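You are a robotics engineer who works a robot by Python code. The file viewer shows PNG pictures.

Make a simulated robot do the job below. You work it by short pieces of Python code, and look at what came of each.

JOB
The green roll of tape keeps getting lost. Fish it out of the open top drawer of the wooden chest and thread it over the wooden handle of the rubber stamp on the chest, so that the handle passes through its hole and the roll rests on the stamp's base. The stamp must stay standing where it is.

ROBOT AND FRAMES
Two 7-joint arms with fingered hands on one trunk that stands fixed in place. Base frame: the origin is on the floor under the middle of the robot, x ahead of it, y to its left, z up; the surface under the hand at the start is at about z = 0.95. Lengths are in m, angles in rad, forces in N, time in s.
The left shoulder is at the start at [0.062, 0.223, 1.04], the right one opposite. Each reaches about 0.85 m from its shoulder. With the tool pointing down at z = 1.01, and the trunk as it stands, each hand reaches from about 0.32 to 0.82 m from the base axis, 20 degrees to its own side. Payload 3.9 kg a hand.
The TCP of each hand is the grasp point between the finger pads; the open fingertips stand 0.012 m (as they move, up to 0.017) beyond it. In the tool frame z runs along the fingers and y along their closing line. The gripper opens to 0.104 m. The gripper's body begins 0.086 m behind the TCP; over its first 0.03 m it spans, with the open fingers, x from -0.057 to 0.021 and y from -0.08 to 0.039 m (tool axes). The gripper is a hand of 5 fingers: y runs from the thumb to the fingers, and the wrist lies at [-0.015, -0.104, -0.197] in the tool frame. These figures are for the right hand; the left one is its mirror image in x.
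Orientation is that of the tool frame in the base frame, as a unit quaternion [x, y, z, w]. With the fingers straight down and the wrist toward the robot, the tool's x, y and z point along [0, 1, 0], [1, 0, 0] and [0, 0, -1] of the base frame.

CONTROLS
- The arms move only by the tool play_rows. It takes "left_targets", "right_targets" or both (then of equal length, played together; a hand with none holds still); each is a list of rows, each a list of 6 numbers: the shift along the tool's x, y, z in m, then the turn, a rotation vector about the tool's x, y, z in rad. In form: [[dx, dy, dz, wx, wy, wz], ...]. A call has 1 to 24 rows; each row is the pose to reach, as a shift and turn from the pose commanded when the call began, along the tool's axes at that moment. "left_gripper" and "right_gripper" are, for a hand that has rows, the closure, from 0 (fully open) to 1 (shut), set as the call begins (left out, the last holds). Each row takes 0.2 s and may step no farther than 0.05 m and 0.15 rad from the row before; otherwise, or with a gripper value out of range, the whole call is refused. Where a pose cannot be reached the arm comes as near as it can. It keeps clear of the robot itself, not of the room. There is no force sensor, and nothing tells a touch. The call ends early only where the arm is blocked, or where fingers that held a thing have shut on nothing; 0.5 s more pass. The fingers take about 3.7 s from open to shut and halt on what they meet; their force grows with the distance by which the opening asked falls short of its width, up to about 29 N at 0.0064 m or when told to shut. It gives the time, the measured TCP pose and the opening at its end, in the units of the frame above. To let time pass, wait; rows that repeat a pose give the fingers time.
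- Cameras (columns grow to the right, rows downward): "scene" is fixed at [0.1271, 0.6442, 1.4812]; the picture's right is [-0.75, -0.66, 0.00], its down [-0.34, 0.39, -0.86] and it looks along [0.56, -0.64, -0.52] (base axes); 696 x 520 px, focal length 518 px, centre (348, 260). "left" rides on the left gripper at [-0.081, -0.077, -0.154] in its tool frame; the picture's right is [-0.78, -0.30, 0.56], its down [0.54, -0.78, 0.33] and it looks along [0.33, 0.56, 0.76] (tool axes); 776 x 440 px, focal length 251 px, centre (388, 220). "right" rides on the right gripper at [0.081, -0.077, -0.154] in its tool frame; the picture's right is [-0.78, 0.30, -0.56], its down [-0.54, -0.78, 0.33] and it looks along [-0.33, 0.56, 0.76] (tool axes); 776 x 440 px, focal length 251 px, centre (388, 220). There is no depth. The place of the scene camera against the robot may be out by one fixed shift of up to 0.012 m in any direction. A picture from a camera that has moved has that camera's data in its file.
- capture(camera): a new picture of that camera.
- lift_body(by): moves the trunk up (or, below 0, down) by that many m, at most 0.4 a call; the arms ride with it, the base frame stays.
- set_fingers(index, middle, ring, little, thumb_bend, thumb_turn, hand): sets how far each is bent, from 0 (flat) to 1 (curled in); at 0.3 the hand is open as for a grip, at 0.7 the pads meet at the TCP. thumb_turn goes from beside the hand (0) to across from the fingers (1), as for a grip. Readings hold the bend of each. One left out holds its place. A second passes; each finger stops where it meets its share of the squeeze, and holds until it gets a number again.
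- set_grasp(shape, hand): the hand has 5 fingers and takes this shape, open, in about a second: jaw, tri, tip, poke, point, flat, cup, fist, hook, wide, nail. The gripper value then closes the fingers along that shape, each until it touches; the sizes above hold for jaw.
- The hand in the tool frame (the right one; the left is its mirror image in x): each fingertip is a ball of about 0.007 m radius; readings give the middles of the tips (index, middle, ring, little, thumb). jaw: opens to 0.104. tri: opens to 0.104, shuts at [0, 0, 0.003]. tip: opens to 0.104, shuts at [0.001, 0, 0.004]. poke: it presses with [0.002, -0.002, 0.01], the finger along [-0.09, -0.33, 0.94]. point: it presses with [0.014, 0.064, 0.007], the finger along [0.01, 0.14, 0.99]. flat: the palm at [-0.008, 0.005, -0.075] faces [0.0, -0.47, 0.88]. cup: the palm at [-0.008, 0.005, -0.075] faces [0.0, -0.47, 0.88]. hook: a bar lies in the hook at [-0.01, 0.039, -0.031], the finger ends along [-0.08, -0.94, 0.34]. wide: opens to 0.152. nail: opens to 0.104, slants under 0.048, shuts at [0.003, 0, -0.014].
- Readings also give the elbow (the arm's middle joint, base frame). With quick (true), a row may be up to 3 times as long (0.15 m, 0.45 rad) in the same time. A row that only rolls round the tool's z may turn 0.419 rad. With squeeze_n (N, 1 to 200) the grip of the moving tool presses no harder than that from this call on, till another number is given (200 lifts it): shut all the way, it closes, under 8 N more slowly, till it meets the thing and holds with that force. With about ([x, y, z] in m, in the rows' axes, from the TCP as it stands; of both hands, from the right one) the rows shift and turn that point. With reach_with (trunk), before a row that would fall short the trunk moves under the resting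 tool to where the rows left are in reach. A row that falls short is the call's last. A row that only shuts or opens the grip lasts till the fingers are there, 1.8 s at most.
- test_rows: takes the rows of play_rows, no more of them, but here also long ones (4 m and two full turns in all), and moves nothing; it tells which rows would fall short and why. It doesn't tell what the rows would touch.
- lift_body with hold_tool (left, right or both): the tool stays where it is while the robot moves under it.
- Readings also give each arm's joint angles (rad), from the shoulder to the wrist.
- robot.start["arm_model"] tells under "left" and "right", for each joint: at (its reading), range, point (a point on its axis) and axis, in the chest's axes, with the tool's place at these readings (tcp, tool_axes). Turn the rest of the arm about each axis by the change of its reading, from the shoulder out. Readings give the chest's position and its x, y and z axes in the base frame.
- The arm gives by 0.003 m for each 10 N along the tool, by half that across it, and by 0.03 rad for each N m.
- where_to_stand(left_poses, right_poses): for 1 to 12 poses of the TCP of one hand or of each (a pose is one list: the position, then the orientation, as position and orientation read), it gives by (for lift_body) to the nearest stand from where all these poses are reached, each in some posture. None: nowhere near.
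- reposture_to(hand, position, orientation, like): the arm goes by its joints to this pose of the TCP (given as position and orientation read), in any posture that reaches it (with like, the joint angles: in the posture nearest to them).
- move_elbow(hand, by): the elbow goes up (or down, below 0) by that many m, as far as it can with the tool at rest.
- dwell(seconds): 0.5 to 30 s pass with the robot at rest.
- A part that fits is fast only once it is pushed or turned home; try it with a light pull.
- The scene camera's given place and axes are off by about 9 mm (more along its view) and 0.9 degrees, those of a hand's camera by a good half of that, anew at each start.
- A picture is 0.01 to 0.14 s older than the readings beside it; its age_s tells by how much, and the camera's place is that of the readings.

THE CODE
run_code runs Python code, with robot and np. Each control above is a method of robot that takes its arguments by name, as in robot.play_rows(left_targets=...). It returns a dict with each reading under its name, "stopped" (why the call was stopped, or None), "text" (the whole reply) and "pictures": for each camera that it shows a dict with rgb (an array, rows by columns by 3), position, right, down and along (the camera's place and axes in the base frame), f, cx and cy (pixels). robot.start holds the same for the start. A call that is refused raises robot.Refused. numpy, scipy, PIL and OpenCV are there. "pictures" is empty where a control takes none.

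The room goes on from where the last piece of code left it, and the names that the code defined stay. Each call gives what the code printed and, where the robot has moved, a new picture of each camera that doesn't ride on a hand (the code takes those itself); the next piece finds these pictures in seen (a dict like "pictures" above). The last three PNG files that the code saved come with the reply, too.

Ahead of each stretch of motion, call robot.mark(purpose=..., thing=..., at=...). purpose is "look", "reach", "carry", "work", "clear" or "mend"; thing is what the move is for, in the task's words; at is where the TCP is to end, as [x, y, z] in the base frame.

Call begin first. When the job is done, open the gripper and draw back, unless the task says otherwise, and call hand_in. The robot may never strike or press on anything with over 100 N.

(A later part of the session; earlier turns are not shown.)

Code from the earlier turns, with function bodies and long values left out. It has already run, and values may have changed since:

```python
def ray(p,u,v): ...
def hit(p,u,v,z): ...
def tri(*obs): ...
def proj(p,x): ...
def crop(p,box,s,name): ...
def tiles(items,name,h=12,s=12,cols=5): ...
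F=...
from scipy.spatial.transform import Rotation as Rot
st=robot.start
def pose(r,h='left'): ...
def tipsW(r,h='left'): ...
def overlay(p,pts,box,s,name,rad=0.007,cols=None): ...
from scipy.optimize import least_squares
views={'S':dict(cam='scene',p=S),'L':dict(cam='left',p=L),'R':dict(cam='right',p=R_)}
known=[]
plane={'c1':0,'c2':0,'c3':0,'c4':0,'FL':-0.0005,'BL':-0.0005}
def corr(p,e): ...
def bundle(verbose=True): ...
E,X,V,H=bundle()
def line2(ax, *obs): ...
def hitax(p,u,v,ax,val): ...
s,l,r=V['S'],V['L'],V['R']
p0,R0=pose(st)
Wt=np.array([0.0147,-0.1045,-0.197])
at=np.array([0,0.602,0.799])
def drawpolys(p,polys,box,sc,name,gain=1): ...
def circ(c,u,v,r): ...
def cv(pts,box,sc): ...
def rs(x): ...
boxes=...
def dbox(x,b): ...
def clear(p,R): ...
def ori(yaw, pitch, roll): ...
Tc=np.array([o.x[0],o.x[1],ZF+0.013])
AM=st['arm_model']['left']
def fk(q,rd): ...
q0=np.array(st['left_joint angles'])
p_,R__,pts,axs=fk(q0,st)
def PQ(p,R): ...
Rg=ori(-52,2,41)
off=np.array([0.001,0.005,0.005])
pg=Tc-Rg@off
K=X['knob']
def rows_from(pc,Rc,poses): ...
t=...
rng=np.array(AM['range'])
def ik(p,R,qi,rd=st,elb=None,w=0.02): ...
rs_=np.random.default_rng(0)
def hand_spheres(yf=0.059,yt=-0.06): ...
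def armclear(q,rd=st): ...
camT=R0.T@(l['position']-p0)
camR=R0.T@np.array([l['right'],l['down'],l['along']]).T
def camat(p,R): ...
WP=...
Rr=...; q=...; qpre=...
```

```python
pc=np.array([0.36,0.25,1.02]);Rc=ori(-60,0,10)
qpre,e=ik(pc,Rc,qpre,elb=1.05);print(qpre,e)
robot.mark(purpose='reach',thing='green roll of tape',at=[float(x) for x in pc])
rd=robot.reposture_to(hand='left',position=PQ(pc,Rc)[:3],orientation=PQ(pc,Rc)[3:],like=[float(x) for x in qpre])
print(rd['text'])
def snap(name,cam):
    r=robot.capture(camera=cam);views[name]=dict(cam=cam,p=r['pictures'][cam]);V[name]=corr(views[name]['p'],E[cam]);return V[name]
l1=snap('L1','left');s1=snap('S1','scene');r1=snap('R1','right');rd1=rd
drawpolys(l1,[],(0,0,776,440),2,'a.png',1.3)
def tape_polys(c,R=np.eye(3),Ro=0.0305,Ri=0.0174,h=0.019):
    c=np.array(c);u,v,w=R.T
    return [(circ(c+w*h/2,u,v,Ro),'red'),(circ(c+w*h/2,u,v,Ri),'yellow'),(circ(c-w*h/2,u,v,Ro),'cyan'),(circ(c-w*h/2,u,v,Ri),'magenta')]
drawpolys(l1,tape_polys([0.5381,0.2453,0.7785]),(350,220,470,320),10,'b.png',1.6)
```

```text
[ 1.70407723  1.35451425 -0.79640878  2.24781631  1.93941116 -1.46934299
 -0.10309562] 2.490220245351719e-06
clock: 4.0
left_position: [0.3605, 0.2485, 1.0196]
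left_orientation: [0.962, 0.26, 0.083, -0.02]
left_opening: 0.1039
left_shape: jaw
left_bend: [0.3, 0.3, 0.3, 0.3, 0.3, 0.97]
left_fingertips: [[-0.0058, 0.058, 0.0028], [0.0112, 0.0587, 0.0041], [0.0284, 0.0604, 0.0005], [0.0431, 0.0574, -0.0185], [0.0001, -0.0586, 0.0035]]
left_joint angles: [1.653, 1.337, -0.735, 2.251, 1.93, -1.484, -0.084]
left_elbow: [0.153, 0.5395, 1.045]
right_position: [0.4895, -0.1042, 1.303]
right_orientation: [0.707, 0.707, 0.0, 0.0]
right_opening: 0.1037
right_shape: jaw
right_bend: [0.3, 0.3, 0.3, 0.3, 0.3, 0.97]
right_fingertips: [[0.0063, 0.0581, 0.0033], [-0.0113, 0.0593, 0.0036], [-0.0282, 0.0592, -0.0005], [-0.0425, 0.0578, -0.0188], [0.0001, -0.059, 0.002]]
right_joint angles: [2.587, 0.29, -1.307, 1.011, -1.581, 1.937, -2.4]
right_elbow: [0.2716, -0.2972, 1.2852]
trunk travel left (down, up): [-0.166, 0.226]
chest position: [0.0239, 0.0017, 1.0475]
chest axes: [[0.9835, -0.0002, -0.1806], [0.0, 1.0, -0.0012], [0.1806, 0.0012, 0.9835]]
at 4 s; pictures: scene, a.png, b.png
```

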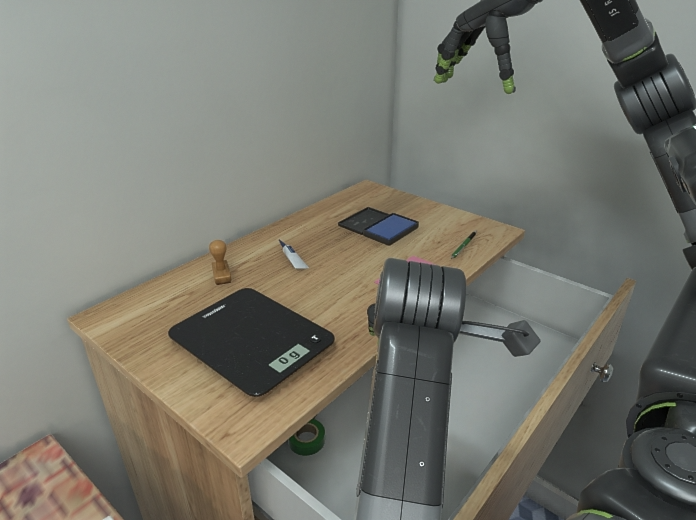

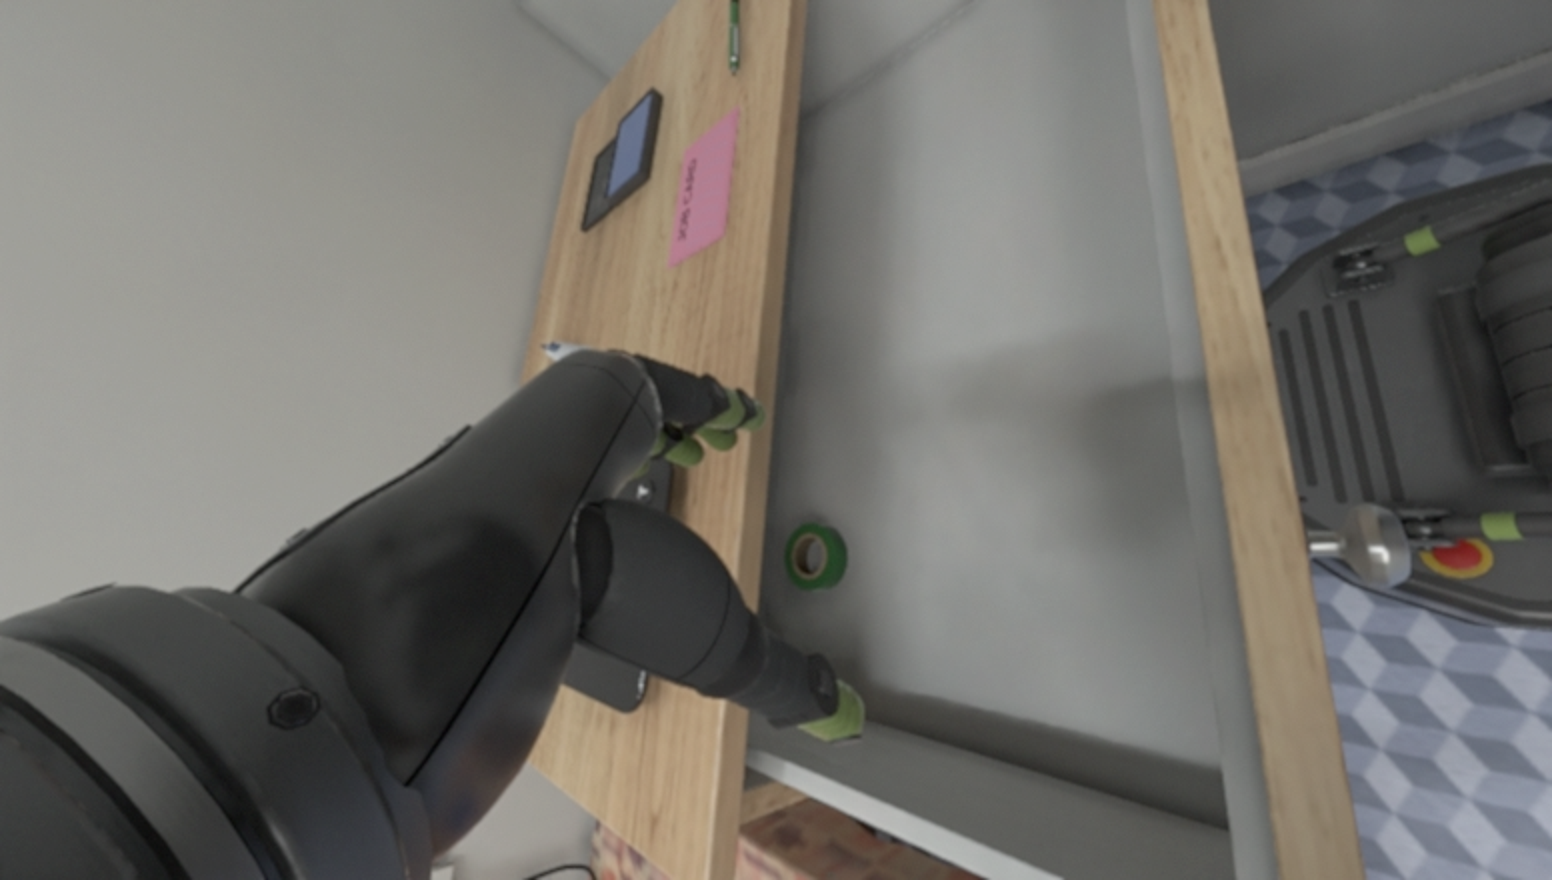

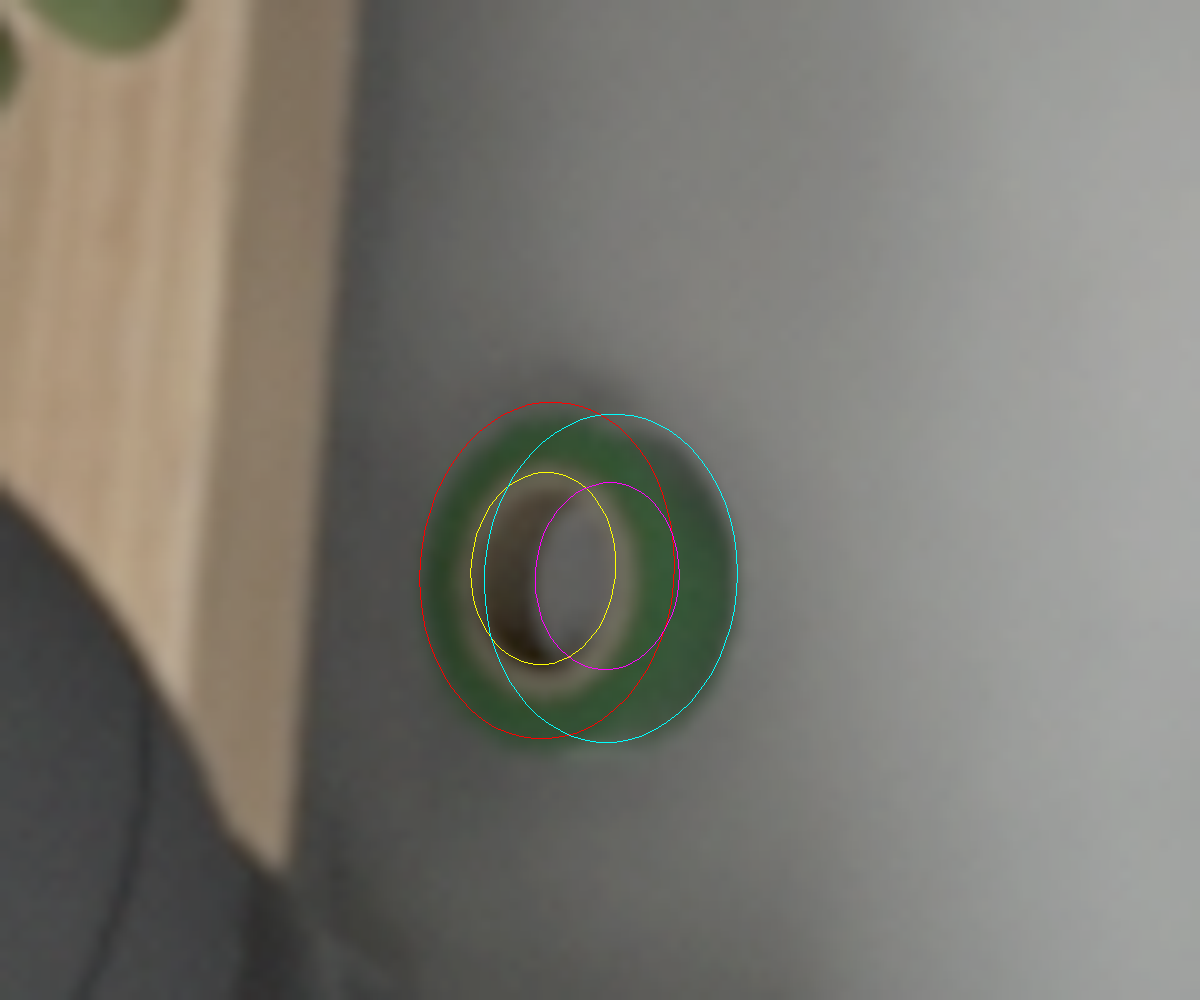

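```python
new={'L1':{'c1':(335,133.3),'c2':(363.3,117.5),'c3':(370.3,54),'c4':(342.5,74.5),'T':(321.5,245.5),'BR':(288,60),'i1':(291.3,115.5),'pen':(367.3,37)},
'S1':{'BR':(366.5,180),'FR':(524.5,230),'i1':(338,223.5),'pen':(451,258.5),'b1':(366,229.8),'b2':(386,239.5),'b3':(415.5,223),'b4':(393.5,214.5)},
'R1':{'FR':(383.5,370.5),'i1':(345.7,190.7),'pen':(303.5,301.5),'b1':(335.3,214),'b2':(322.5,236.3),'b3':(360.3,258.7),'b4':(370.5,236.3)}}
it=[(v+k,V[v],*uv) for v in new for k,uv in new[v].items()]
tiles(it,'a.png',cols=6,h=10)
overlay(s1,tipsW(rd,'right'),(420,40,530,110),10,'b.png')
p1,R1=pose(rd)
overlay(s1,[p1+R1@camT],(440,280,570,390),7,'c.png',rad=0.028)
```

```text
at 4 s; pictures: a.png, b.png, c.png
```

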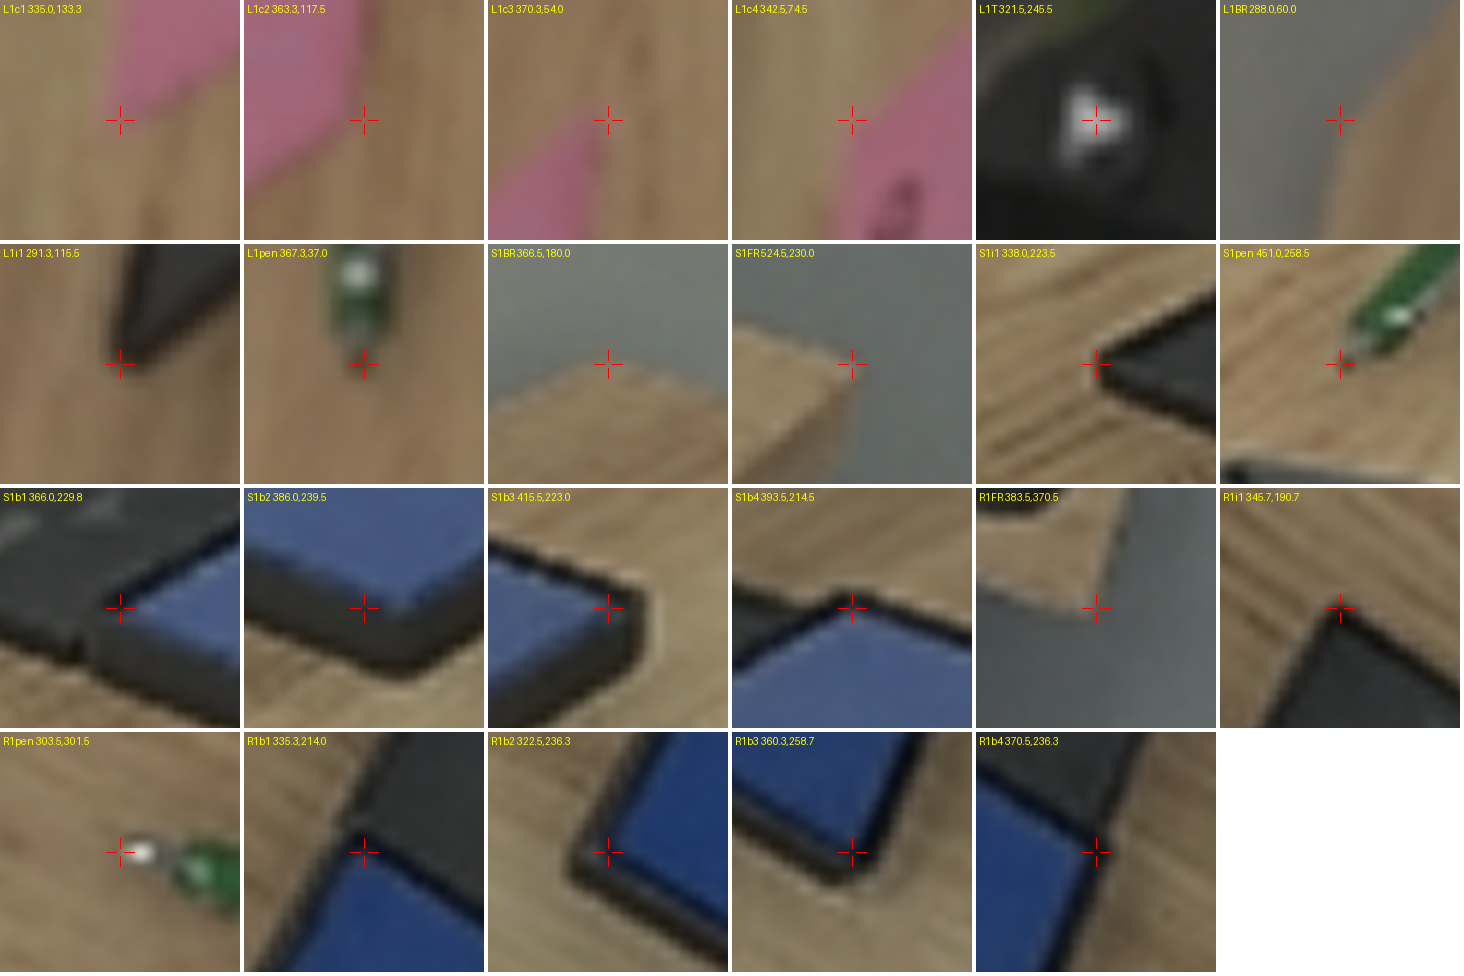

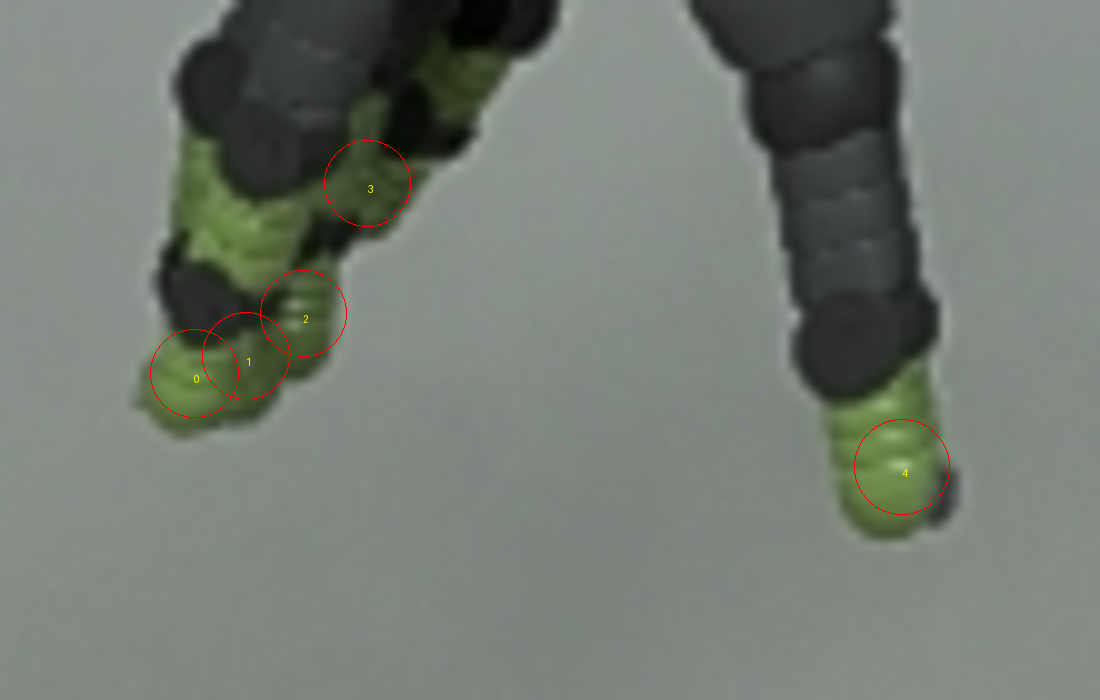

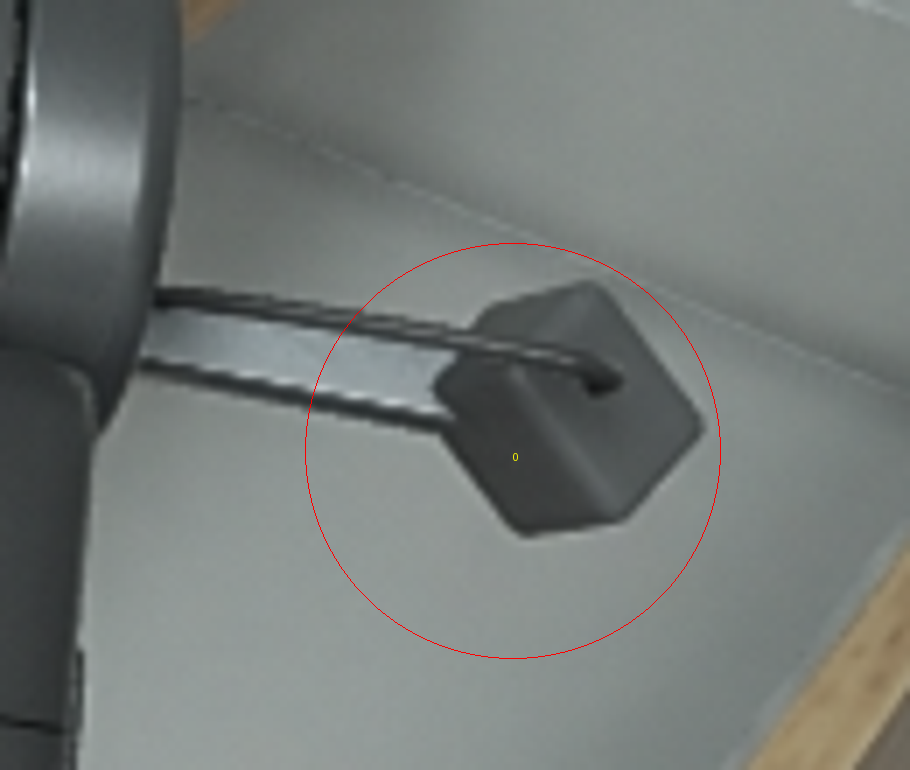

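```python
new['L1'].update({'c1':(334,134.8),'c2':(362.3,117.3),'c3':(370.3,52.8),'c4':(342.5,75),'T':(321.5,245.5),'BR':(288.3,59.7),'i1':(290.8,115.8),'pen':(367,37.8)})
new['S1'].update({'BR':(366,179.3),'FR':(525.2,229.7),'i1':(337.8,223.7),'pen':(451,258.8),'b1':(366,230.3),'b2':(389.2,239.8),'b3':(416,223),'b4':(393,214.5)})
new['R1'].update({'FR':(383.3,371.7),'i1':(345.7,190.3),'b1':(335.3,213.7),'b2':(322.8,236.5),'b3':(360.3,259),'b4':(370.3,236.5)})
for v in new:
    for k,uv in new[v].items(): F.setdefault(k,{})[v]=uv
plane.update({'BR':-0.0005,'FR':-0.0005})
tr1=tipsW(rd,'right')
for i,uv in ((0,(438.8,79.2)),(1,(443.8,77.8)),(2,(449.3,73.5)),(4,(508.8,88.8))): known.append(('S1',tr1[i],uv,1.5))
F['tape']={'S':tuple(proj(s,[0.5381,0.2453,0.788])),'L1':(404.9,278.0)}
E,X,V,H=bundle()
s,l,r,l1=V['S'],V['L'],V['R'],V['L1']
camT=R1.T@(l1['position']-p1);camR=R1.T@np.array([l1['right'],l1['down'],l1['along']]).T
print('right floor line',line2(0,(r,330,351.9),(r,294.75,439.4),(s,463.75,291.25),(s,491.25,303.75),(l1,402,58),(l1,486,0)))
print('underside edge',line2(1,(s,240+65/8,390+668/8),(s,240+840/8,390),(l1,350+36,220),(l1,350+29.2,220+85)))
print('front panel inner top',line2(1,(s,400+215/4,520),(s,400+548/4,260+578/4),(l,430+343/6,250+1047/6),(l,590,250+870/6),(l1,576.5,0),(l1,638,440)))
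```

```text
cost 24.22502355190211 h 0.9512849224646743
scene [ 0.0154  0.0151 -0.0162  0.0047  0.009   0.0087 -0.0021]
left [ 0.0002 -0.0021  0.0025 -0.0052 -0.0041  0.0048  0.0011]
right [ 0.0054 -0.0014  0.0018  0.001   0.0064 -0.0002  0.0008]
knob [0.8133 0.1807 1.0128] {'S': [0.0, -0.1], 'L': [0.1, 0.2], 'R': [0.1, -0.0]}
FL [0.4588 0.4295 0.95  ] {'S': [-0.2, -0.6], 'L': [0.0, 1.0]}
BL [0.9051 0.4294 0.9507] {'S': [-0.0, -0.1], 'L': [0.0, 0.1]}
c1 [0.581  0.0141 0.9517] {'S': [-0.4, 0.5], 'L': [-0.3, -0.3], 'R': [-0.1, 0.1], 'L1': [0.3, -0.6]}
c2 [0.5063 0.0138 0.9515] {'S': [-0.2, 0.3], 'L': [0.1, -0.1], 'R': [-0.0, -0.0], 'L1': [-0.0, -0.0]}
c3 [ 0.5073 -0.1126  0.9508] {'S': [0.5, -0.2], 'L': [-0.1, 0.1], 'R': [-0.0, -0.1], 'L1': [-0.3, -0.1]}
c4 [ 0.5813 -0.1123  0.9519] {'S': [-0.9, 0.1], 'L': [-0.2, -0.2], 'R': [0.1, 1.1], 'L1': [0.5, -0.1]}
T [0.5386 0.2162 0.9715] {'S': [0.1, 0.4], 'L': [-0.2, 0.2], 'R': [0.2, 0.4], 'L1': [-0.7, -0.0]}
d1 [0.5499 0.301  0.969 ] {'S': [-0.2, 0.4], 'L': [0.5, 0.3], 'R': [0.2, -0.2]}
d2 [0.5255 0.3012 0.9687] {'S': [0.0, -0.2], 'L': [0.2, -0.9], 'R': [-0.4, -0.0]}
d3 [0.5251 0.2402 0.9689] {'S': [0.1, -0.4], 'L': [-0.1, 0.3], 'R': [-0.0, 0.0]}
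d4 [0.5498 0.2399 0.9692] {'S': [-0.0, 0.2], 'L': [-0.2, 0.3], 'R': [0.2, 0.1]}
g1 [0.7173 0.0835 0.9601] {'S': [0.2, 0.2], 'L': [0.2, 0.1], 'R': [0.1, -0.5]}
g2 [0.7081 0.0564 0.9527] {'S': [0.4, 0.4], 'L': [-0.3, -0.3], 'R': [0.0, -0.2]}
gt [0.8212 0.0272 0.9612] {'L': [-0.2, -0.1], 'R': [-0.1, 0.3]}
BR [ 0.9073 -0.37    0.951 ] {'L1': [0.4, 0.3], 'S1': [0.0, -0.3]}
i1 [ 0.7852 -0.1159  0.9561] {'L1': [0.3, -0.3], 'S1': [-0.3, -0.2], 'R1': [-0.2, -0.1]}
pen [ 0.5144 -0.1466  0.9551] {'L1': [0.3, -0.2], 'S1': [0.1, -0.1], 'R1': [-0.1, -0.5]}
FR [ 0.4583 -0.3665  0.9507] {'S1': [0.0, -0.1], 'R1': [-0.1, -0.0]}
b1 [ 0.7082 -0.1198  0.9638] {'S1': [-0.2, -0.1], 'R1': [-0.1, 0.3]}
b2 [ 0.6457 -0.1194  0.9625] {'S1': [0.0, 0.0], 'R1': [0.0, -0.0]}
b3 [ 0.6453 -0.2179  0.9633] {'S1': [0.2, 0.1], 'R1': [0.0, -0.2]}
b4 [ 0.7089 -0.2196  0.9634] {'S1': [0.1, 0.1], 'R1': [0.0, -0.1]}
tape [0.538  0.2465 0.7884] {'S': [0.1, 0.3], 'L1': [-0.3, -0.1]}
[('S', [0.1, -0.3]), ('S', [0.8, -0.2]), ('S', [0.0, 0.5]), ('S', [0.6, 1.0]), ('S', [1.1, 0.2]), ('L', [0.4, 0.6]), ('L', [0.7, 0.7]), ('L', [0.3, 0.9]), ('R', [-0.7, -0.1]), ('R', [0.7, -0.7]), ('R', [1.2, 0.1]), ('L', [1.1, 0.2]), ('R', [-1.9, 0.5]), ('S1', [-0.1, -0.4]), ('S1', [0.0, -0.7]), ('S1', [0.2, -0.7]), ('S1', [0.2, -0.9])]
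right floor line (array([-0.3098,  0.7745]), array([ 0.0008, -0.0005, -0.0004, -0.0029,  0.0039, -0.0008]))
underside edge (array([0.4634, 0.9235]), array([ 0.0003, -0.0003, -0.0002,  0.0002]))
front panel inner top (array([0.2391, 0.9205]), array([-0.0001,  0.0008,  0.0003,  0.0003, -0.0002, -0.0011]))
at 4 s; pictures: none, as the robot has not moved
```

```python
print(hitax(l1,386,220,0,0.458),hitax(l1,379.2,305,0,0.458),hitax(l1,374.8,220,0,0.458),hitax(s,240+65/8,390+668/8,0,0.458))
camC=camT-0.014*camR[:,2]
_hs=hand_spheres()[:-1]+[(camC,0.021,'cam')]
HS_c=np.array([h[0] for h in _hs]);HS_r=np.array([h[1] for h in _hs]);HS_n=[h[2] for h in _hs]
boxes['rail']=([0.475,-0.35,0.911],[0.54,0.41,0.931])
def dists(p,R):
    Wp=p+HS_c@R.T;lo=np.array([b[0] for b in boxes.values()]);hi=np.array([b[1] for b in boxes.values()])
    dd=np.maximum(lo[None]-Wp[:,None],Wp[:,None]-hi[None])
    return np.linalg.norm(np.maximum(dd,0),axis=2)+np.minimum(dd.max(2),0)-HS_r[:,None]
def clear(p,R):
    d=dists(p,R);i,j=np.unravel_index(d.argmin(),d.shape);return round(float(d[i,j]),4),HS_n[i],list(boxes)[j]
SH=np.array([0.062,0.223,1.04])
from scipy.interpolate import CubicSpline,PchipInterpolator
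def spl(WP,n,ease=True):
    W=np.array(WP,float);d=np.r_[0,np.cumsum(np.linalg.norm(np.diff(W*[1,1,1,.003,.003,.003],axis=0),axis=1))]
    t=np.linspace(0,1,n+1)[1:]
    if ease: t=0.35*t+0.65*(3*t**2-2*t**3)
    return PchipInterpolator(d/d[-1],W)(t)
def toposes(A): return [(a[:3],ori(*a[3:])) for a in A]
def report(A,q,elb=None):
    for a in A:
        p,Rr=a[:3],ori(*a[3:]);q,e=ik(p,Rr,q,rd=rd,elb=elb)
        print(a.round(3).tolist(),clear(p,Rr),q.round(2),round(e,2),round(fk(q,rd)[2][3][2],3),float(armclear(q,rd)[0]))
A=spl([[.36,.25,1.02,-60,0,10],[.37,.245,.90,-60,0,11],[.385,.24,.85,-59,0,15],[.405,.235,.818,-58,0,21]],10)
report(A,np.array(rd['left_joint angles']))
Tc=np.array([0.538,0.2465,0.769+0.013]);Rg=ori(-52,1.5,42);pg=Tc-Rg@off;print(pg,(pg+np.array([[-0.006,0.0425,0.007],[0.011,0.0425,0.008],[0,-0.033,0.007]])@Rg.T).round(4))
A2=spl([[.405,.235,.818,-58,0,21],[.45,.228,.798,-55,1,33],[.50,.230,.790,-52,1.5,42],list(pg)+[-52,1.5,42]],8)
print();report(np.r_[A[-1:],A2],np.array([2,1.3,-1.9,2.3,1.1,-.7,0]),elb=1.06)
print(robot.test_rows(left_targets=rows_from(pc,Rc,toposes(np.r_[A,A2])))['text'])
```

```text
[0.458  0.1792 0.9291] [0.458  0.2858 0.9286] [0.458 0.184 0.949] [0.458  0.4206 0.9312]
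[0.36, 0.25, 1.008, -60.0, 0.0, 10.009] (0.068, 'tip', 'top') [ 1.62  1.37 -0.75  2.28  1.91 -1.44 -0.1 ] 0.0 1.045 0.118
[0.361, 0.249, 0.989, -60.0, 0.0, 10.061] (0.0532, 'tip', 'top') [ 1.57  1.4  -0.77  2.31  1.89 -1.38 -0.12] 0.0 1.043 0.118
[0.362, 0.249, 0.966, -60.0, 0.0, 10.194] (0.0382, 'tip', 'top') [ 1.52  1.44 -0.81  2.35  1.84 -1.3  -0.14] 0.0 1.041 0.114
[0.365, 0.247, 0.939, -60.0, 0.0, 10.439] (0.0246, 'pip', 'top') [ 1.45  1.47 -0.86  2.38  1.78 -1.21 -0.16] 0.0 1.04 0.106
[0.368, 0.246, 0.912, -60.0, 0.0, 10.807] (0.015, 'pip', 'top') [ 1.39  1.49 -0.91  2.41  1.69 -1.13 -0.17] 0.0 1.038 0.094
[0.373, 0.244, 0.884, -59.855, 0.0, 11.662] (0.0143, 'pip', 'top') [ 1.33  1.5  -0.96  2.43  1.59 -1.05 -0.16] 0.0 1.034 0.081
[0.381, 0.241, 0.859, -59.253, 0.0, 13.914] (0.0115, 'back', 'top') [ 1.27  1.48 -1.01  2.44  1.43 -0.99 -0.12] 0.0 1.028 0.064
[0.39, 0.239, 0.84, -58.729, 0.0, 16.418] (0.0189, 'back', 'top') [ 1.23  1.45 -1.05  2.45  1.28 -0.96 -0.06] 0.0 1.021 0.049
[0.399, 0.236, 0.826, -58.293, 0.0, 19.081] (0.0031, 'cam', 'front') [ 1.19  1.42 -1.08  2.45  1.14 -0.94 -0.01] 0.0 1.013 0.036
[0.405, 0.235, 0.818, -58.0, 0.0, 21.0] (-0.0088, 'cam', 'front') [ 1.17  1.4  -1.1   2.45  1.05 -0.94  0.02] 0.0 1.007 0.028
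[0.53165163 0.24798423 0.78491466] [[0.5581 0.2145 0.7768]
 [0.5684 0.2229 0.7874]
 [0.5151 0.2768 0.7789]]

[0.405, 0.235, 0.818, -58.0, 0.0, 21.0] (-0.0088, 'cam', 'front') [ 2.14  1.39 -2.13  2.45  1.02 -0.79  0.14] 0.0 1.06 0.046
[0.413, 0.233, 0.813, -57.472, 0.219, 23.359] (-0.0132, 'cam', 'front') [ 2.1   1.36 -2.13  2.45  0.91 -0.79  0.22] 0.0 1.06 0.042
[0.425, 0.23, 0.807, -56.592, 0.546, 27.054] (-0.0064, 'cam', 'front') [ 2.04  1.31 -2.12  2.45  0.73 -0.81  0.34] 0.0 1.06 0.035
[0.443, 0.228, 0.8, -55.458, 0.889, 31.385] (-0.0073, 'cam', 'frontin') [ 2.    1.24 -2.13  2.43  0.55 -0.84  0.46] 0.0 1.06 0.029
[0.463, 0.228, 0.795, -53.998, 1.191, 36.192] (0.0078, 'cam', 'frontin') [ 1.96  1.17 -2.15  2.4   0.4  -0.9   0.57] 0.0 1.06 0.027
[0.486, 0.229, 0.792, -52.404, 1.442, 40.859] (0.0066, 'back', 'rail') [ 1.93  1.09 -2.16  2.35  0.28 -0.96  0.65] 0.0 1.06 0.03
[0.506, 0.231, 0.789, -52.0, 1.5, 42.0] (0.0053, 'back', 'rail') [ 1.92  1.06 -2.16  2.28  0.27 -0.94  0.66] 0.0 1.06 0.037
[0.522, 0.241, 0.786, -52.0, 1.5, 42.0] (-0.0022, 'back', 'rail') [ 1.92  1.06 -2.16  2.22  0.28 -0.88  0.64] 0.0 1.06 0.042
[0.532, 0.248, 0.785, -52.0, 1.5, 42.0] (-0.0011, 'back', 'rail') [ 1.93  1.06 -2.16  2.19  0.29 -0.84  0.62] 0.0 1.06 0.042
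every row is in reach
left fingertips at the last pose, as now bent (base frame): [[0.566, 0.201, 0.78], [0.576, 0.208, 0.791], [0.585, 0.214, 0.805], [0.581, 0.216, 0.829], [0.496, 0.295, 0.782]]
at 4 s; pictures: scene
```

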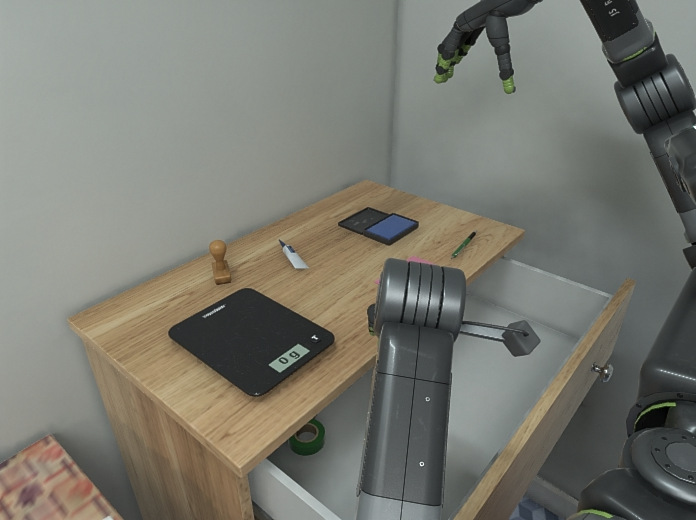

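```python
boxes['top']=([0.458,-0.373,0.930],[0.905,0.429,0.951])
rail=boxes.pop('rail')
tipi=[i for i,n in enumerate(HS_n) if n=='tip']
a_start=np.array([.36,.25,1.02,-60,0,10]);a_end=np.r_[pg+[0,0,0.002],-52,1.5,43]
N=20
init=spl([a_start,[.37,.245,.90,-60,0,9],[.40,.24,.83,-59,0,12],[.45,.228,.80,-55,1,27],[.50,.230,.790,-52,1.5,40],a_end],N,ease=False)[:-1]
sc=np.array([1,1,1,.003,.003,.003])
def cost(x):
    A=np.r_[[a_start],x.reshape(-1,6)/sc,[a_end]];r=[]
    for a in A[1:-1]:
        p,Rr=a[:3],ori(*a[3:]);d=dists(p,Rr)[:,:4]
        r.append(np.maximum(0,0.028-d).ravel()*100)
        tp=p+HS_c[tipi]@Rr.T
        r.append(np.maximum(0,0.769+0.016-tp[:,2])*200)
        dr=np.maximum(0,np.linalg.norm(tp[:,:2]-Tc[:2],axis=1)-0.0305);dz=np.maximum(0,tp[:,2]-0.788)
        r.append(np.maximum(0,0.019-np.hypot(dr,dz))*200)
        r.append([max(0,0.258-np.linalg.norm(p+Rr@Wt-SH))*100])
    B=A*sc
    r.append(np.diff(B,axis=0).ravel()*25);r.append(np.diff(B,2,axis=0).ravel()*120)
    return np.concatenate(r)
o=least_squares(cost,(init*sc).ravel(),max_nfev=30)
PATH=np.r_[o.x.reshape(-1,6)/sc,[a_end]]
report(PATH,np.array(rd['left_joint angles']))
print(robot.test_rows(left_targets=rows_from(pc,Rc,toposes(PATH)))['text'])
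```

```text
[0.355, 0.249, 0.993, -57.218, -2.511, 8.251] (0.0565, 'tip', 'top') [ 1.61  1.36 -0.77  2.3   1.88 -1.47 -0.03] 0.0 1.043 0.115
[0.35, 0.249, 0.967, -54.42, -4.95, 6.592] (0.0441, 'pip', 'top') [ 1.57  1.37 -0.81  2.35  1.83 -1.45  0.04] 0.0 1.04 0.109
[0.346, 0.248, 0.941, -51.588, -7.238, 5.116] (0.0299, 'pip', 'top') [ 1.53  1.38 -0.85  2.38  1.77 -1.43  0.1 ] 0.0 1.036 0.1
[0.344, 0.247, 0.917, -48.705, -9.295, 3.927] (0.0285, 'pip', 'top') [ 1.48  1.38 -0.9   2.41  1.69 -1.42  0.17] 0.0 1.032 0.09
[0.344, 0.246, 0.893, -45.749, -11.027, 3.139] (0.0266, 'back', 'top') [ 1.44  1.36 -0.94  2.43  1.61 -1.4   0.24] 0.0 1.026 0.08
[0.347, 0.244, 0.872, -42.696, -12.326, 2.883] (0.0259, 'back', 'top') [ 1.4   1.34 -0.99  2.43  1.52 -1.39  0.31] 0.0 1.02 0.068
[0.353, 0.242, 0.853, -39.547, -13.014, 3.373] (0.03, 'back', 'top') [ 1.36  1.31 -1.02  2.43  1.43 -1.39  0.38] 0.0 1.013 0.055
[0.362, 0.239, 0.836, -36.382, -13.006, 4.717] (0.0268, 'back', 'top') [ 1.33  1.28 -1.06  2.43  1.32 -1.39  0.46] 0.0 1.005 0.043
[0.372, 0.236, 0.823, -33.335, -12.328, 6.896] (0.0268, 'back', 'top') [ 1.31  1.24 -1.09  2.43  1.2  -1.4   0.53] 0.0 0.996 0.03
[0.384, 0.233, 0.812, -30.569, -11.025, 9.857] (0.028, 'back', 'top') [ 1.29  1.19 -1.12  2.43  1.08 -1.43  0.59] 0.0 0.987 0.018
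[0.396, 0.23, 0.803, -28.275, -9.163, 13.53] (0.0284, 'back', 'top') [ 1.27  1.14 -1.16  2.43  0.94 -1.47  0.65] 0.0 0.977 0.005
[0.409, 0.227, 0.798, -26.673, -6.852, 17.826] (0.0266, 'back', 'top') [ 1.26  1.09 -1.19  2.43  0.8  -1.51  0.69] 0.0 0.967 -0.006
[0.422, 0.224, 0.794, -26.024, -4.332, 22.594] (0.025, 'back', 'top') [ 1.25  1.04 -1.24  2.43  0.66 -1.55  0.7 ] 0.0 0.958 -0.015
[0.435, 0.223, 0.791, -26.619, -1.97, 27.624] (0.0238, 'back', 'top') [ 1.24  1.   -1.28  2.42  0.53 -1.58  0.69] 0.0 0.951 -0.021
[0.448, 0.222, 0.79, -28.721, 0.017, 32.662] (0.0236, 'back', 'top') [ 1.23  0.97 -1.33  2.41  0.4  -1.58  0.65] 0.0 0.946 -0.026
[0.461, 0.223, 0.789, -32.177, 1.424, 37.24] (0.0239, 'back', 'top') [ 1.23  0.97 -1.37  2.4   0.3  -1.54  0.6 ] 0.0 0.944 -0.028
[0.475, 0.226, 0.789, -36.605, 2.29, 40.923] (0.0244, 'back', 'top') [ 1.23  1.   -1.4   2.38  0.24 -1.45  0.54] 0.0 0.947 -0.031
[0.491, 0.231, 0.788, -41.586, 2.604, 43.169] (0.0209, 'back', 'top') [ 1.24  1.04 -1.41  2.34  0.22 -1.31  0.46] 0.0 0.953 -0.031
[0.511, 0.239, 0.788, -46.752, 2.278, 43.695] (0.0168, 'back', 'top') [ 1.26  1.09 -1.41  2.28  0.26 -1.14  0.37] 0.0 0.963 -0.025
[0.532, 0.248, 0.787, -52.0, 1.5, 43.0] (0.0123, 'flange', 'top') [ 1.3   1.13 -1.42  2.19  0.37 -0.96  0.25] 0.0 0.974 -0.013
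every row is in reach
left fingertips at the last pose, as now bent (base frame): [[0.566, 0.201, 0.782], [0.576, 0.208, 0.793], [0.584, 0.214, 0.808], [0.581, 0.215, 0.832], [0.496, 0.295, 0.784]]
at 4 s; pictures: scene
```

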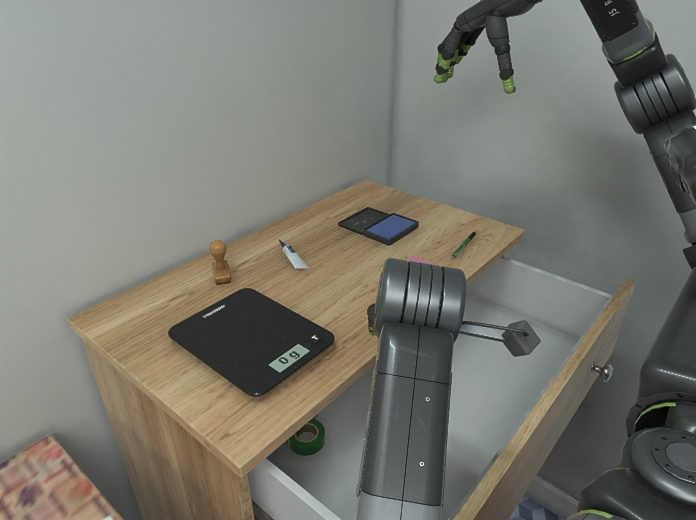

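```python
def go(poses,**kw):
    global pc,Rc,rd
    rows=rows_from(pc,Rc,poses)
    rd=robot.play_rows(left_targets=rows,**kw)
    pc,Rc=np.array(poses[-1][0]),poses[-1][1]
    p,Rm=pose(rd)
    print('stopped',rd['stopped'],'t',rd['clock'],'pos',p,'err',(p-pc).round(4),'rot err',Rot.from_matrix(Rm@Rc.T).as_rotvec().round(3))
    print('q',rd['left_joint angles'],'elbow',rd['left_elbow'],'chest',rd['chest position'],'open',rd['left_opening'],rd['left_bend'])
    return rd
A=spl(np.r_[[a_start],PATH[:8]],9)
robot.mark(purpose='reach',thing='green roll of tape',at=[float(x) for x in A[-1][:3]])
go(toposes(A));a_cur=A[-1];print(rd['text'][:300])
l2=snap('L2','left');rd2=rd
drawpolys(l2,[],(0,0,776,440),2,'a.png',1.3)
u,v=proj(l2,[0.538,0.2465,0.7785]).astype(int)
drawpolys(l2,tape_polys([0.538,0.2465,0.7787]),(u-50,v-45,u+50,v+45),10,'b.png',1.6);print(u,v)
```

```text
stopped None t 6.3 pos [0.3602 0.2389 0.8357] err [-0.0014 -0.0001 -0.0005] rot err [-0.002 -0.002 -0.002]
q [1.379, 1.29, -1.093, 2.442, 1.332, -1.382, 0.461] elbow [0.1662, 0.5338, 1.0068] chest [0.0245, -0.0002, 1.0447] open 0.1039 [0.3, 0.3, 0.3, 0.3, 0.3, 0.97]
clock: 6.3
left_position: [0.3602, 0.2389, 0.8357]
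left_orientation: [0.889, 0.443, -0.014, -0.118]
left_opening: 0.1039
left_shape: jaw
left_bend: [0.3, 0.3, 0.3, 0.3, 0.3, 0.97]
left_fingertips: [[-0.0058, 0.058, 0.0028], [0.0112, 0.0587, 0.0041], [0.0284, 0.0604, 0.0005], [0.0431, 0.0574, -0.0185
306 213
at 6 s; pictures: scene, a.png, b.png
```

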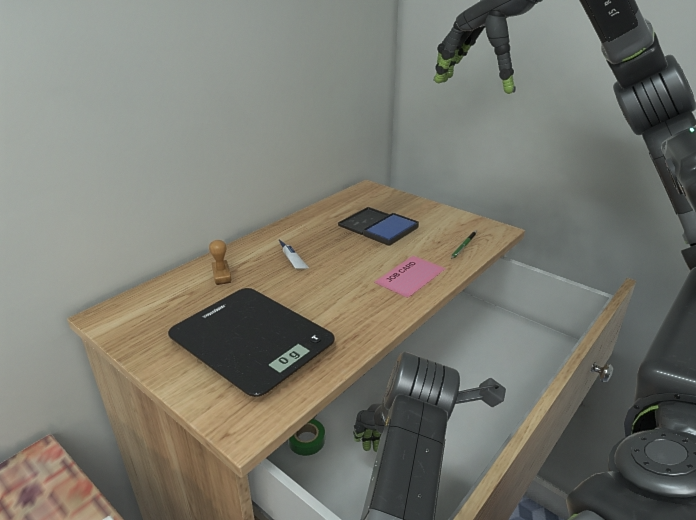

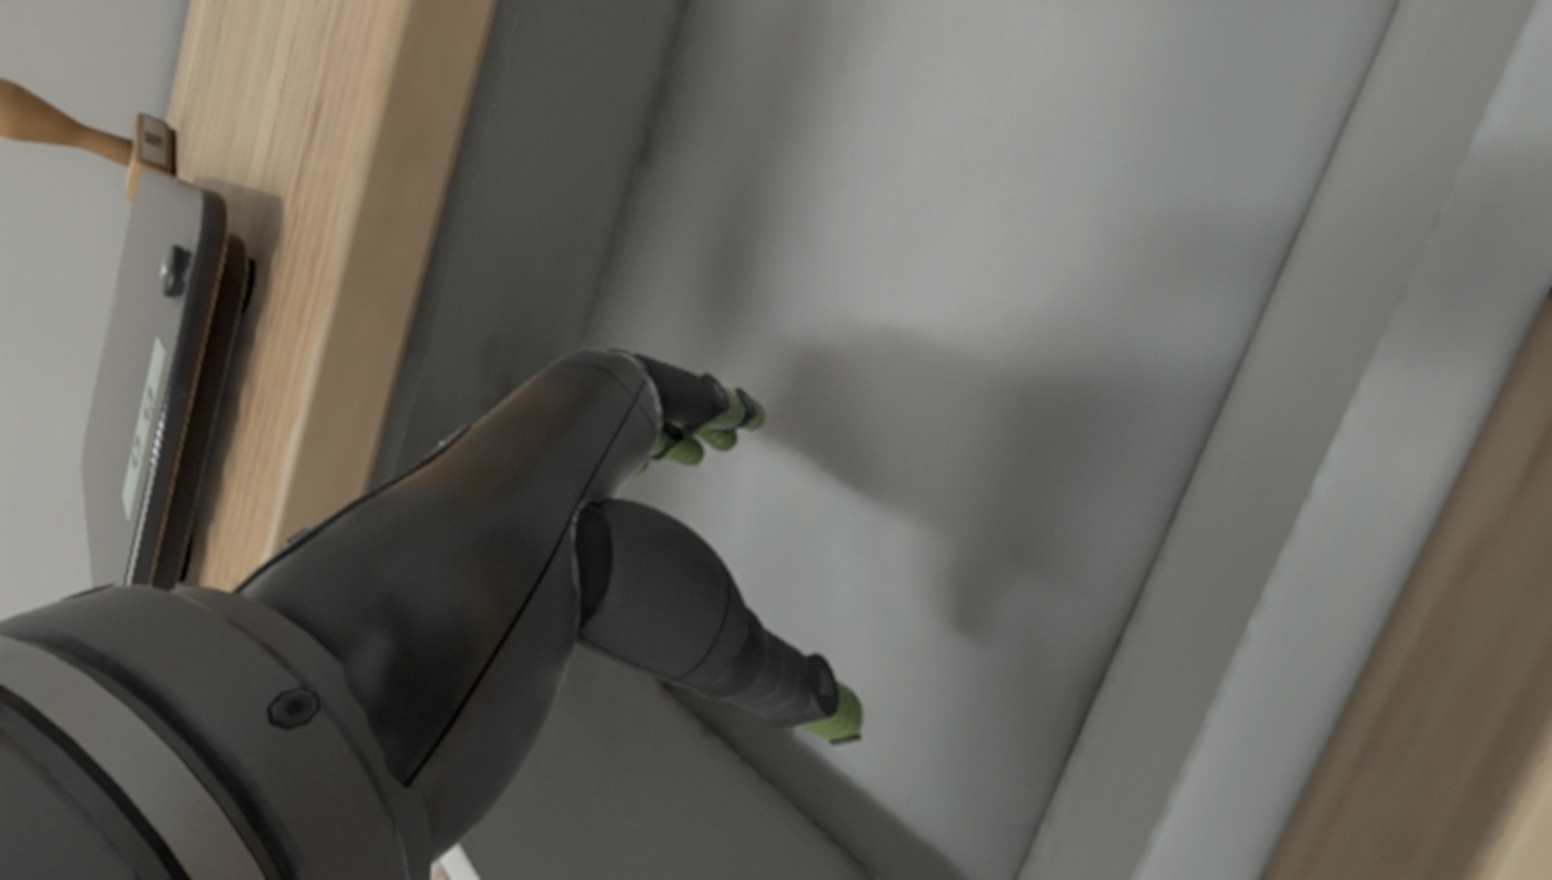

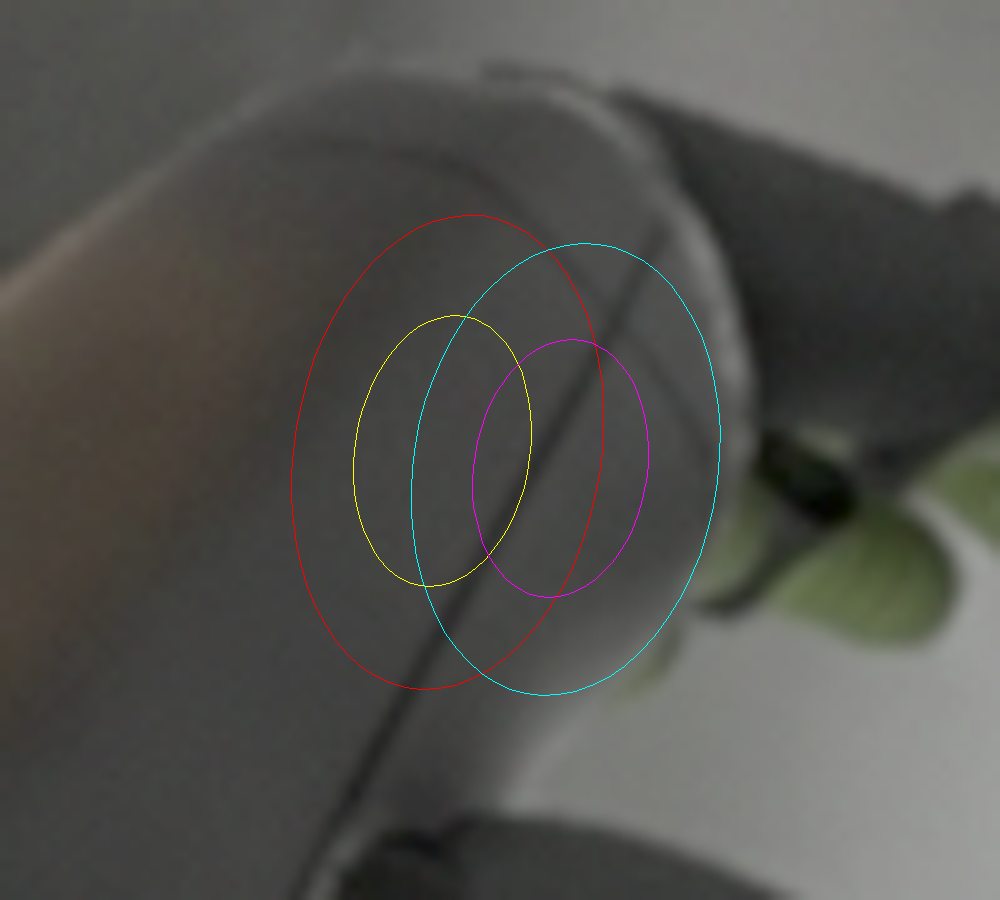

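```python
print('back wall',hit(l2,345,0,0.769),hit(l2,292,172,0.769))
print('front floor line',hit(l2,698,0,0.769),hit(l2,509,440,0.769))
print('left floor line',hit(l2,330,341,0.769),hit(l2,436,440,0.769),hit(l,430+197/6,250+118/6,0.769),hit(l,430+565/6,250+820/6,0.769))
print('underside',line2(1,(l2,248,0),(l2,183,243),(l1,386,220),(l1,379.2,305),(s,240+840/8,390)))
print('top edge',line2(1,(l2,205,0),(l2,138,275),(l1,374.8,220),(l1,368.3,289)))
boxes['backw']=([0.61,-0.32,0.76],[0.63,0.385,0.893])
qn=np.array(rd['left_joint angles'])
for up in (0.08,0.11):
    q,e=ik(pc,Rc,qn,rd=rd,elb=1.0068+up);print(up,q.round(2),e)
    report(PATH[8:],q)
```

```text
back wall [ 0.60396511 -0.04347185  0.769     ] [0.60731515 0.20266747 0.769     ]
front floor line [0.25343506 0.00749881 0.769     ] [0.25185731 0.33224564 0.769     ]
left floor line [0.44184028 0.37300486 0.769     ] [0.29793425 0.37546056 0.769     ] [0.50639975 0.37429062 0.769     ] [0.25276107 0.37345152 0.769     ]
underside (array([0.4591, 0.9287]), array([ 0.0001, -0.0006,  0.0005,  0.0009, -0.001 ]))
top edge (array([0.4602, 0.9469]), array([-0.0001,  0.0001, -0.    ,  0.    ]))
0.08 [ 2.31  1.28 -2.12  2.43  1.39 -1.11  0.51] 9.64315468280735e-05
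[0.372, 0.236, 0.823, -33.335, -12.328, 6.896] (0.0268, 'back', 'top') [ 2.26  1.23 -2.13  2.43  1.27 -1.1   0.63] 0.0 1.089 0.081
[0.384, 0.233, 0.812, -30.569, -11.025, 9.857] (0.028, 'back', 'top') [ 2.22  1.18 -2.14  2.43  1.14 -1.11  0.75] 0.0 1.091 0.075
[0.396, 0.23, 0.803, -28.275, -9.163, 13.53] (0.0284, 'back', 'top') [ 2.17  1.12 -2.15  2.44  1.   -1.14  0.87] 0.0 1.092 0.068
[0.409, 0.227, 0.798, -26.673, -6.852, 17.826] (0.0266, 'back', 'top') [ 2.13  1.05 -2.15  2.44  0.87 -1.19  0.97] 0.0 1.092 0.061
[0.422, 0.224, 0.794, -26.024, -4.332, 22.594] (0.025, 'back', 'top') [ 2.09  0.99 -2.16  2.44  0.74 -1.25  1.05] 0.0 1.09 0.052
[0.435, 0.223, 0.791, -26.619, -1.97, 27.624] (0.0238, 'back', 'top') [ 2.05  0.93 -2.17  2.43  0.62 -1.31  1.09] 0.0 1.088 0.043
[0.448, 0.222, 0.79, -28.721, 0.017, 32.662] (0.0236, 'back', 'top') [ 2.02  0.89 -2.2   2.42  0.51 -1.36  1.1 ] 0.0 1.085 0.035
[0.461, 0.223, 0.789, -32.177, 1.424, 37.24] (0.0239, 'back', 'top') [ 2.01  0.87 -2.23  2.41  0.4  -1.36  1.07] 0.0 1.082 0.032
[0.475, 0.226, 0.789, -36.605, 2.29, 40.923] (0.0244, 'back', 'top') [ 2.01  0.88 -2.27  2.38  0.3  -1.31  1.02] 0.0 1.081 0.032
[0.491, 0.231, 0.788, -41.586, 2.604, 43.169] (0.0209, 'back', 'top') [ 2.02  0.92 -2.3   2.35  0.23 -1.2   0.95] 0.0 1.081 0.037
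[0.511, 0.239, 0.788, -46.752, 2.278, 43.695] (0.0168, 'back', 'top') [ 2.06  0.97 -2.33  2.29  0.21 -1.03  0.86] 0.0 1.084 0.045
[0.532, 0.248, 0.787, -52.0, 1.5, 43.0] (0.0123, 'flange', 'top') [ 2.11  1.   -2.37  2.2   0.23 -0.82  0.77] 0.0 1.089 0.045
0.11 [ 2.55  1.22 -2.39  2.43  1.41 -1.01  0.53] 0.00012958761965794786
[0.372, 0.236, 0.823, -33.335, -12.328, 6.896] (0.0268, 'back', 'top') [ 2.49  1.17 -2.39  2.43  1.28 -0.99  0.67] 0.0 1.122 0.088
[0.384, 0.233, 0.812, -30.569, -11.025, 9.857] (0.028, 'back', 'top') [ 2.42  1.11 -2.38  2.43  1.14 -1.    0.81] 0.0 1.125 0.08
[0.396, 0.23, 0.803, -28.275, -9.163, 13.53] (0.0284, 'back', 'top') [ 2.36  1.04 -2.37  2.44  1.   -1.03  0.94] 0.0 1.127 0.071
[0.409, 0.227, 0.798, -26.673, -6.852, 17.826] (0.0266, 'back', 'top') [ 2.3   0.98 -2.35  2.44  0.86 -1.09  1.06] 0.0 1.127 0.061
[0.422, 0.224, 0.794, -26.024, -4.332, 22.594] (0.025, 'back', 'top') [ 2.25  0.91 -2.34  2.44  0.74 -1.17  1.15] 0.0 1.125 0.052
[0.435, 0.223, 0.791, -26.619, -1.97, 27.624] (0.0238, 'back', 'top') [ 2.2   0.85 -2.35  2.43  0.63 -1.24  1.2 ] 0.0 1.123 0.043
[0.448, 0.222, 0.79, -28.721, 0.017, 32.662] (0.0236, 'back', 'top') [ 2.17  0.81 -2.36  2.42  0.52 -1.29  1.22] 0.0 1.12 0.035
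[0.461, 0.223, 0.789, -32.177, 1.424, 37.24] (0.0239, 'back', 'top') [ 2.15  0.79 -2.39  2.41  0.41 -1.3   1.2 ] 0.0 1.117 0.032
[0.475, 0.226, 0.789, -36.605, 2.29, 40.923] (0.0244, 'back', 'top') [ 2.14  0.79 -2.43  2.38  0.31 -1.27  1.15] 0.0 1.115 0.033
[0.491, 0.231, 0.788, -41.586, 2.604, 43.169] (0.0209, 'back', 'top') [ 2.16  0.82 -2.47  2.35  0.22 -1.17  1.09] 0.0 1.115 0.04
[0.511, 0.239, 0.788, -46.752, 2.278, 43.695] (0.0168, 'back', 'top') [ 2.19  0.87 -2.51  2.29  0.17 -1.    1.02] 0.0 1.117 0.053
[0.532, 0.248, 0.787, -52.0, 1.5, 43.0] (0.0123, 'flange', 'top') [ 2.23  0.92 -2.54  2.2   0.17 -0.8   0.93] 0.0 1.118 0.045
at 6 s; pictures: none, as the robot has not moved
```

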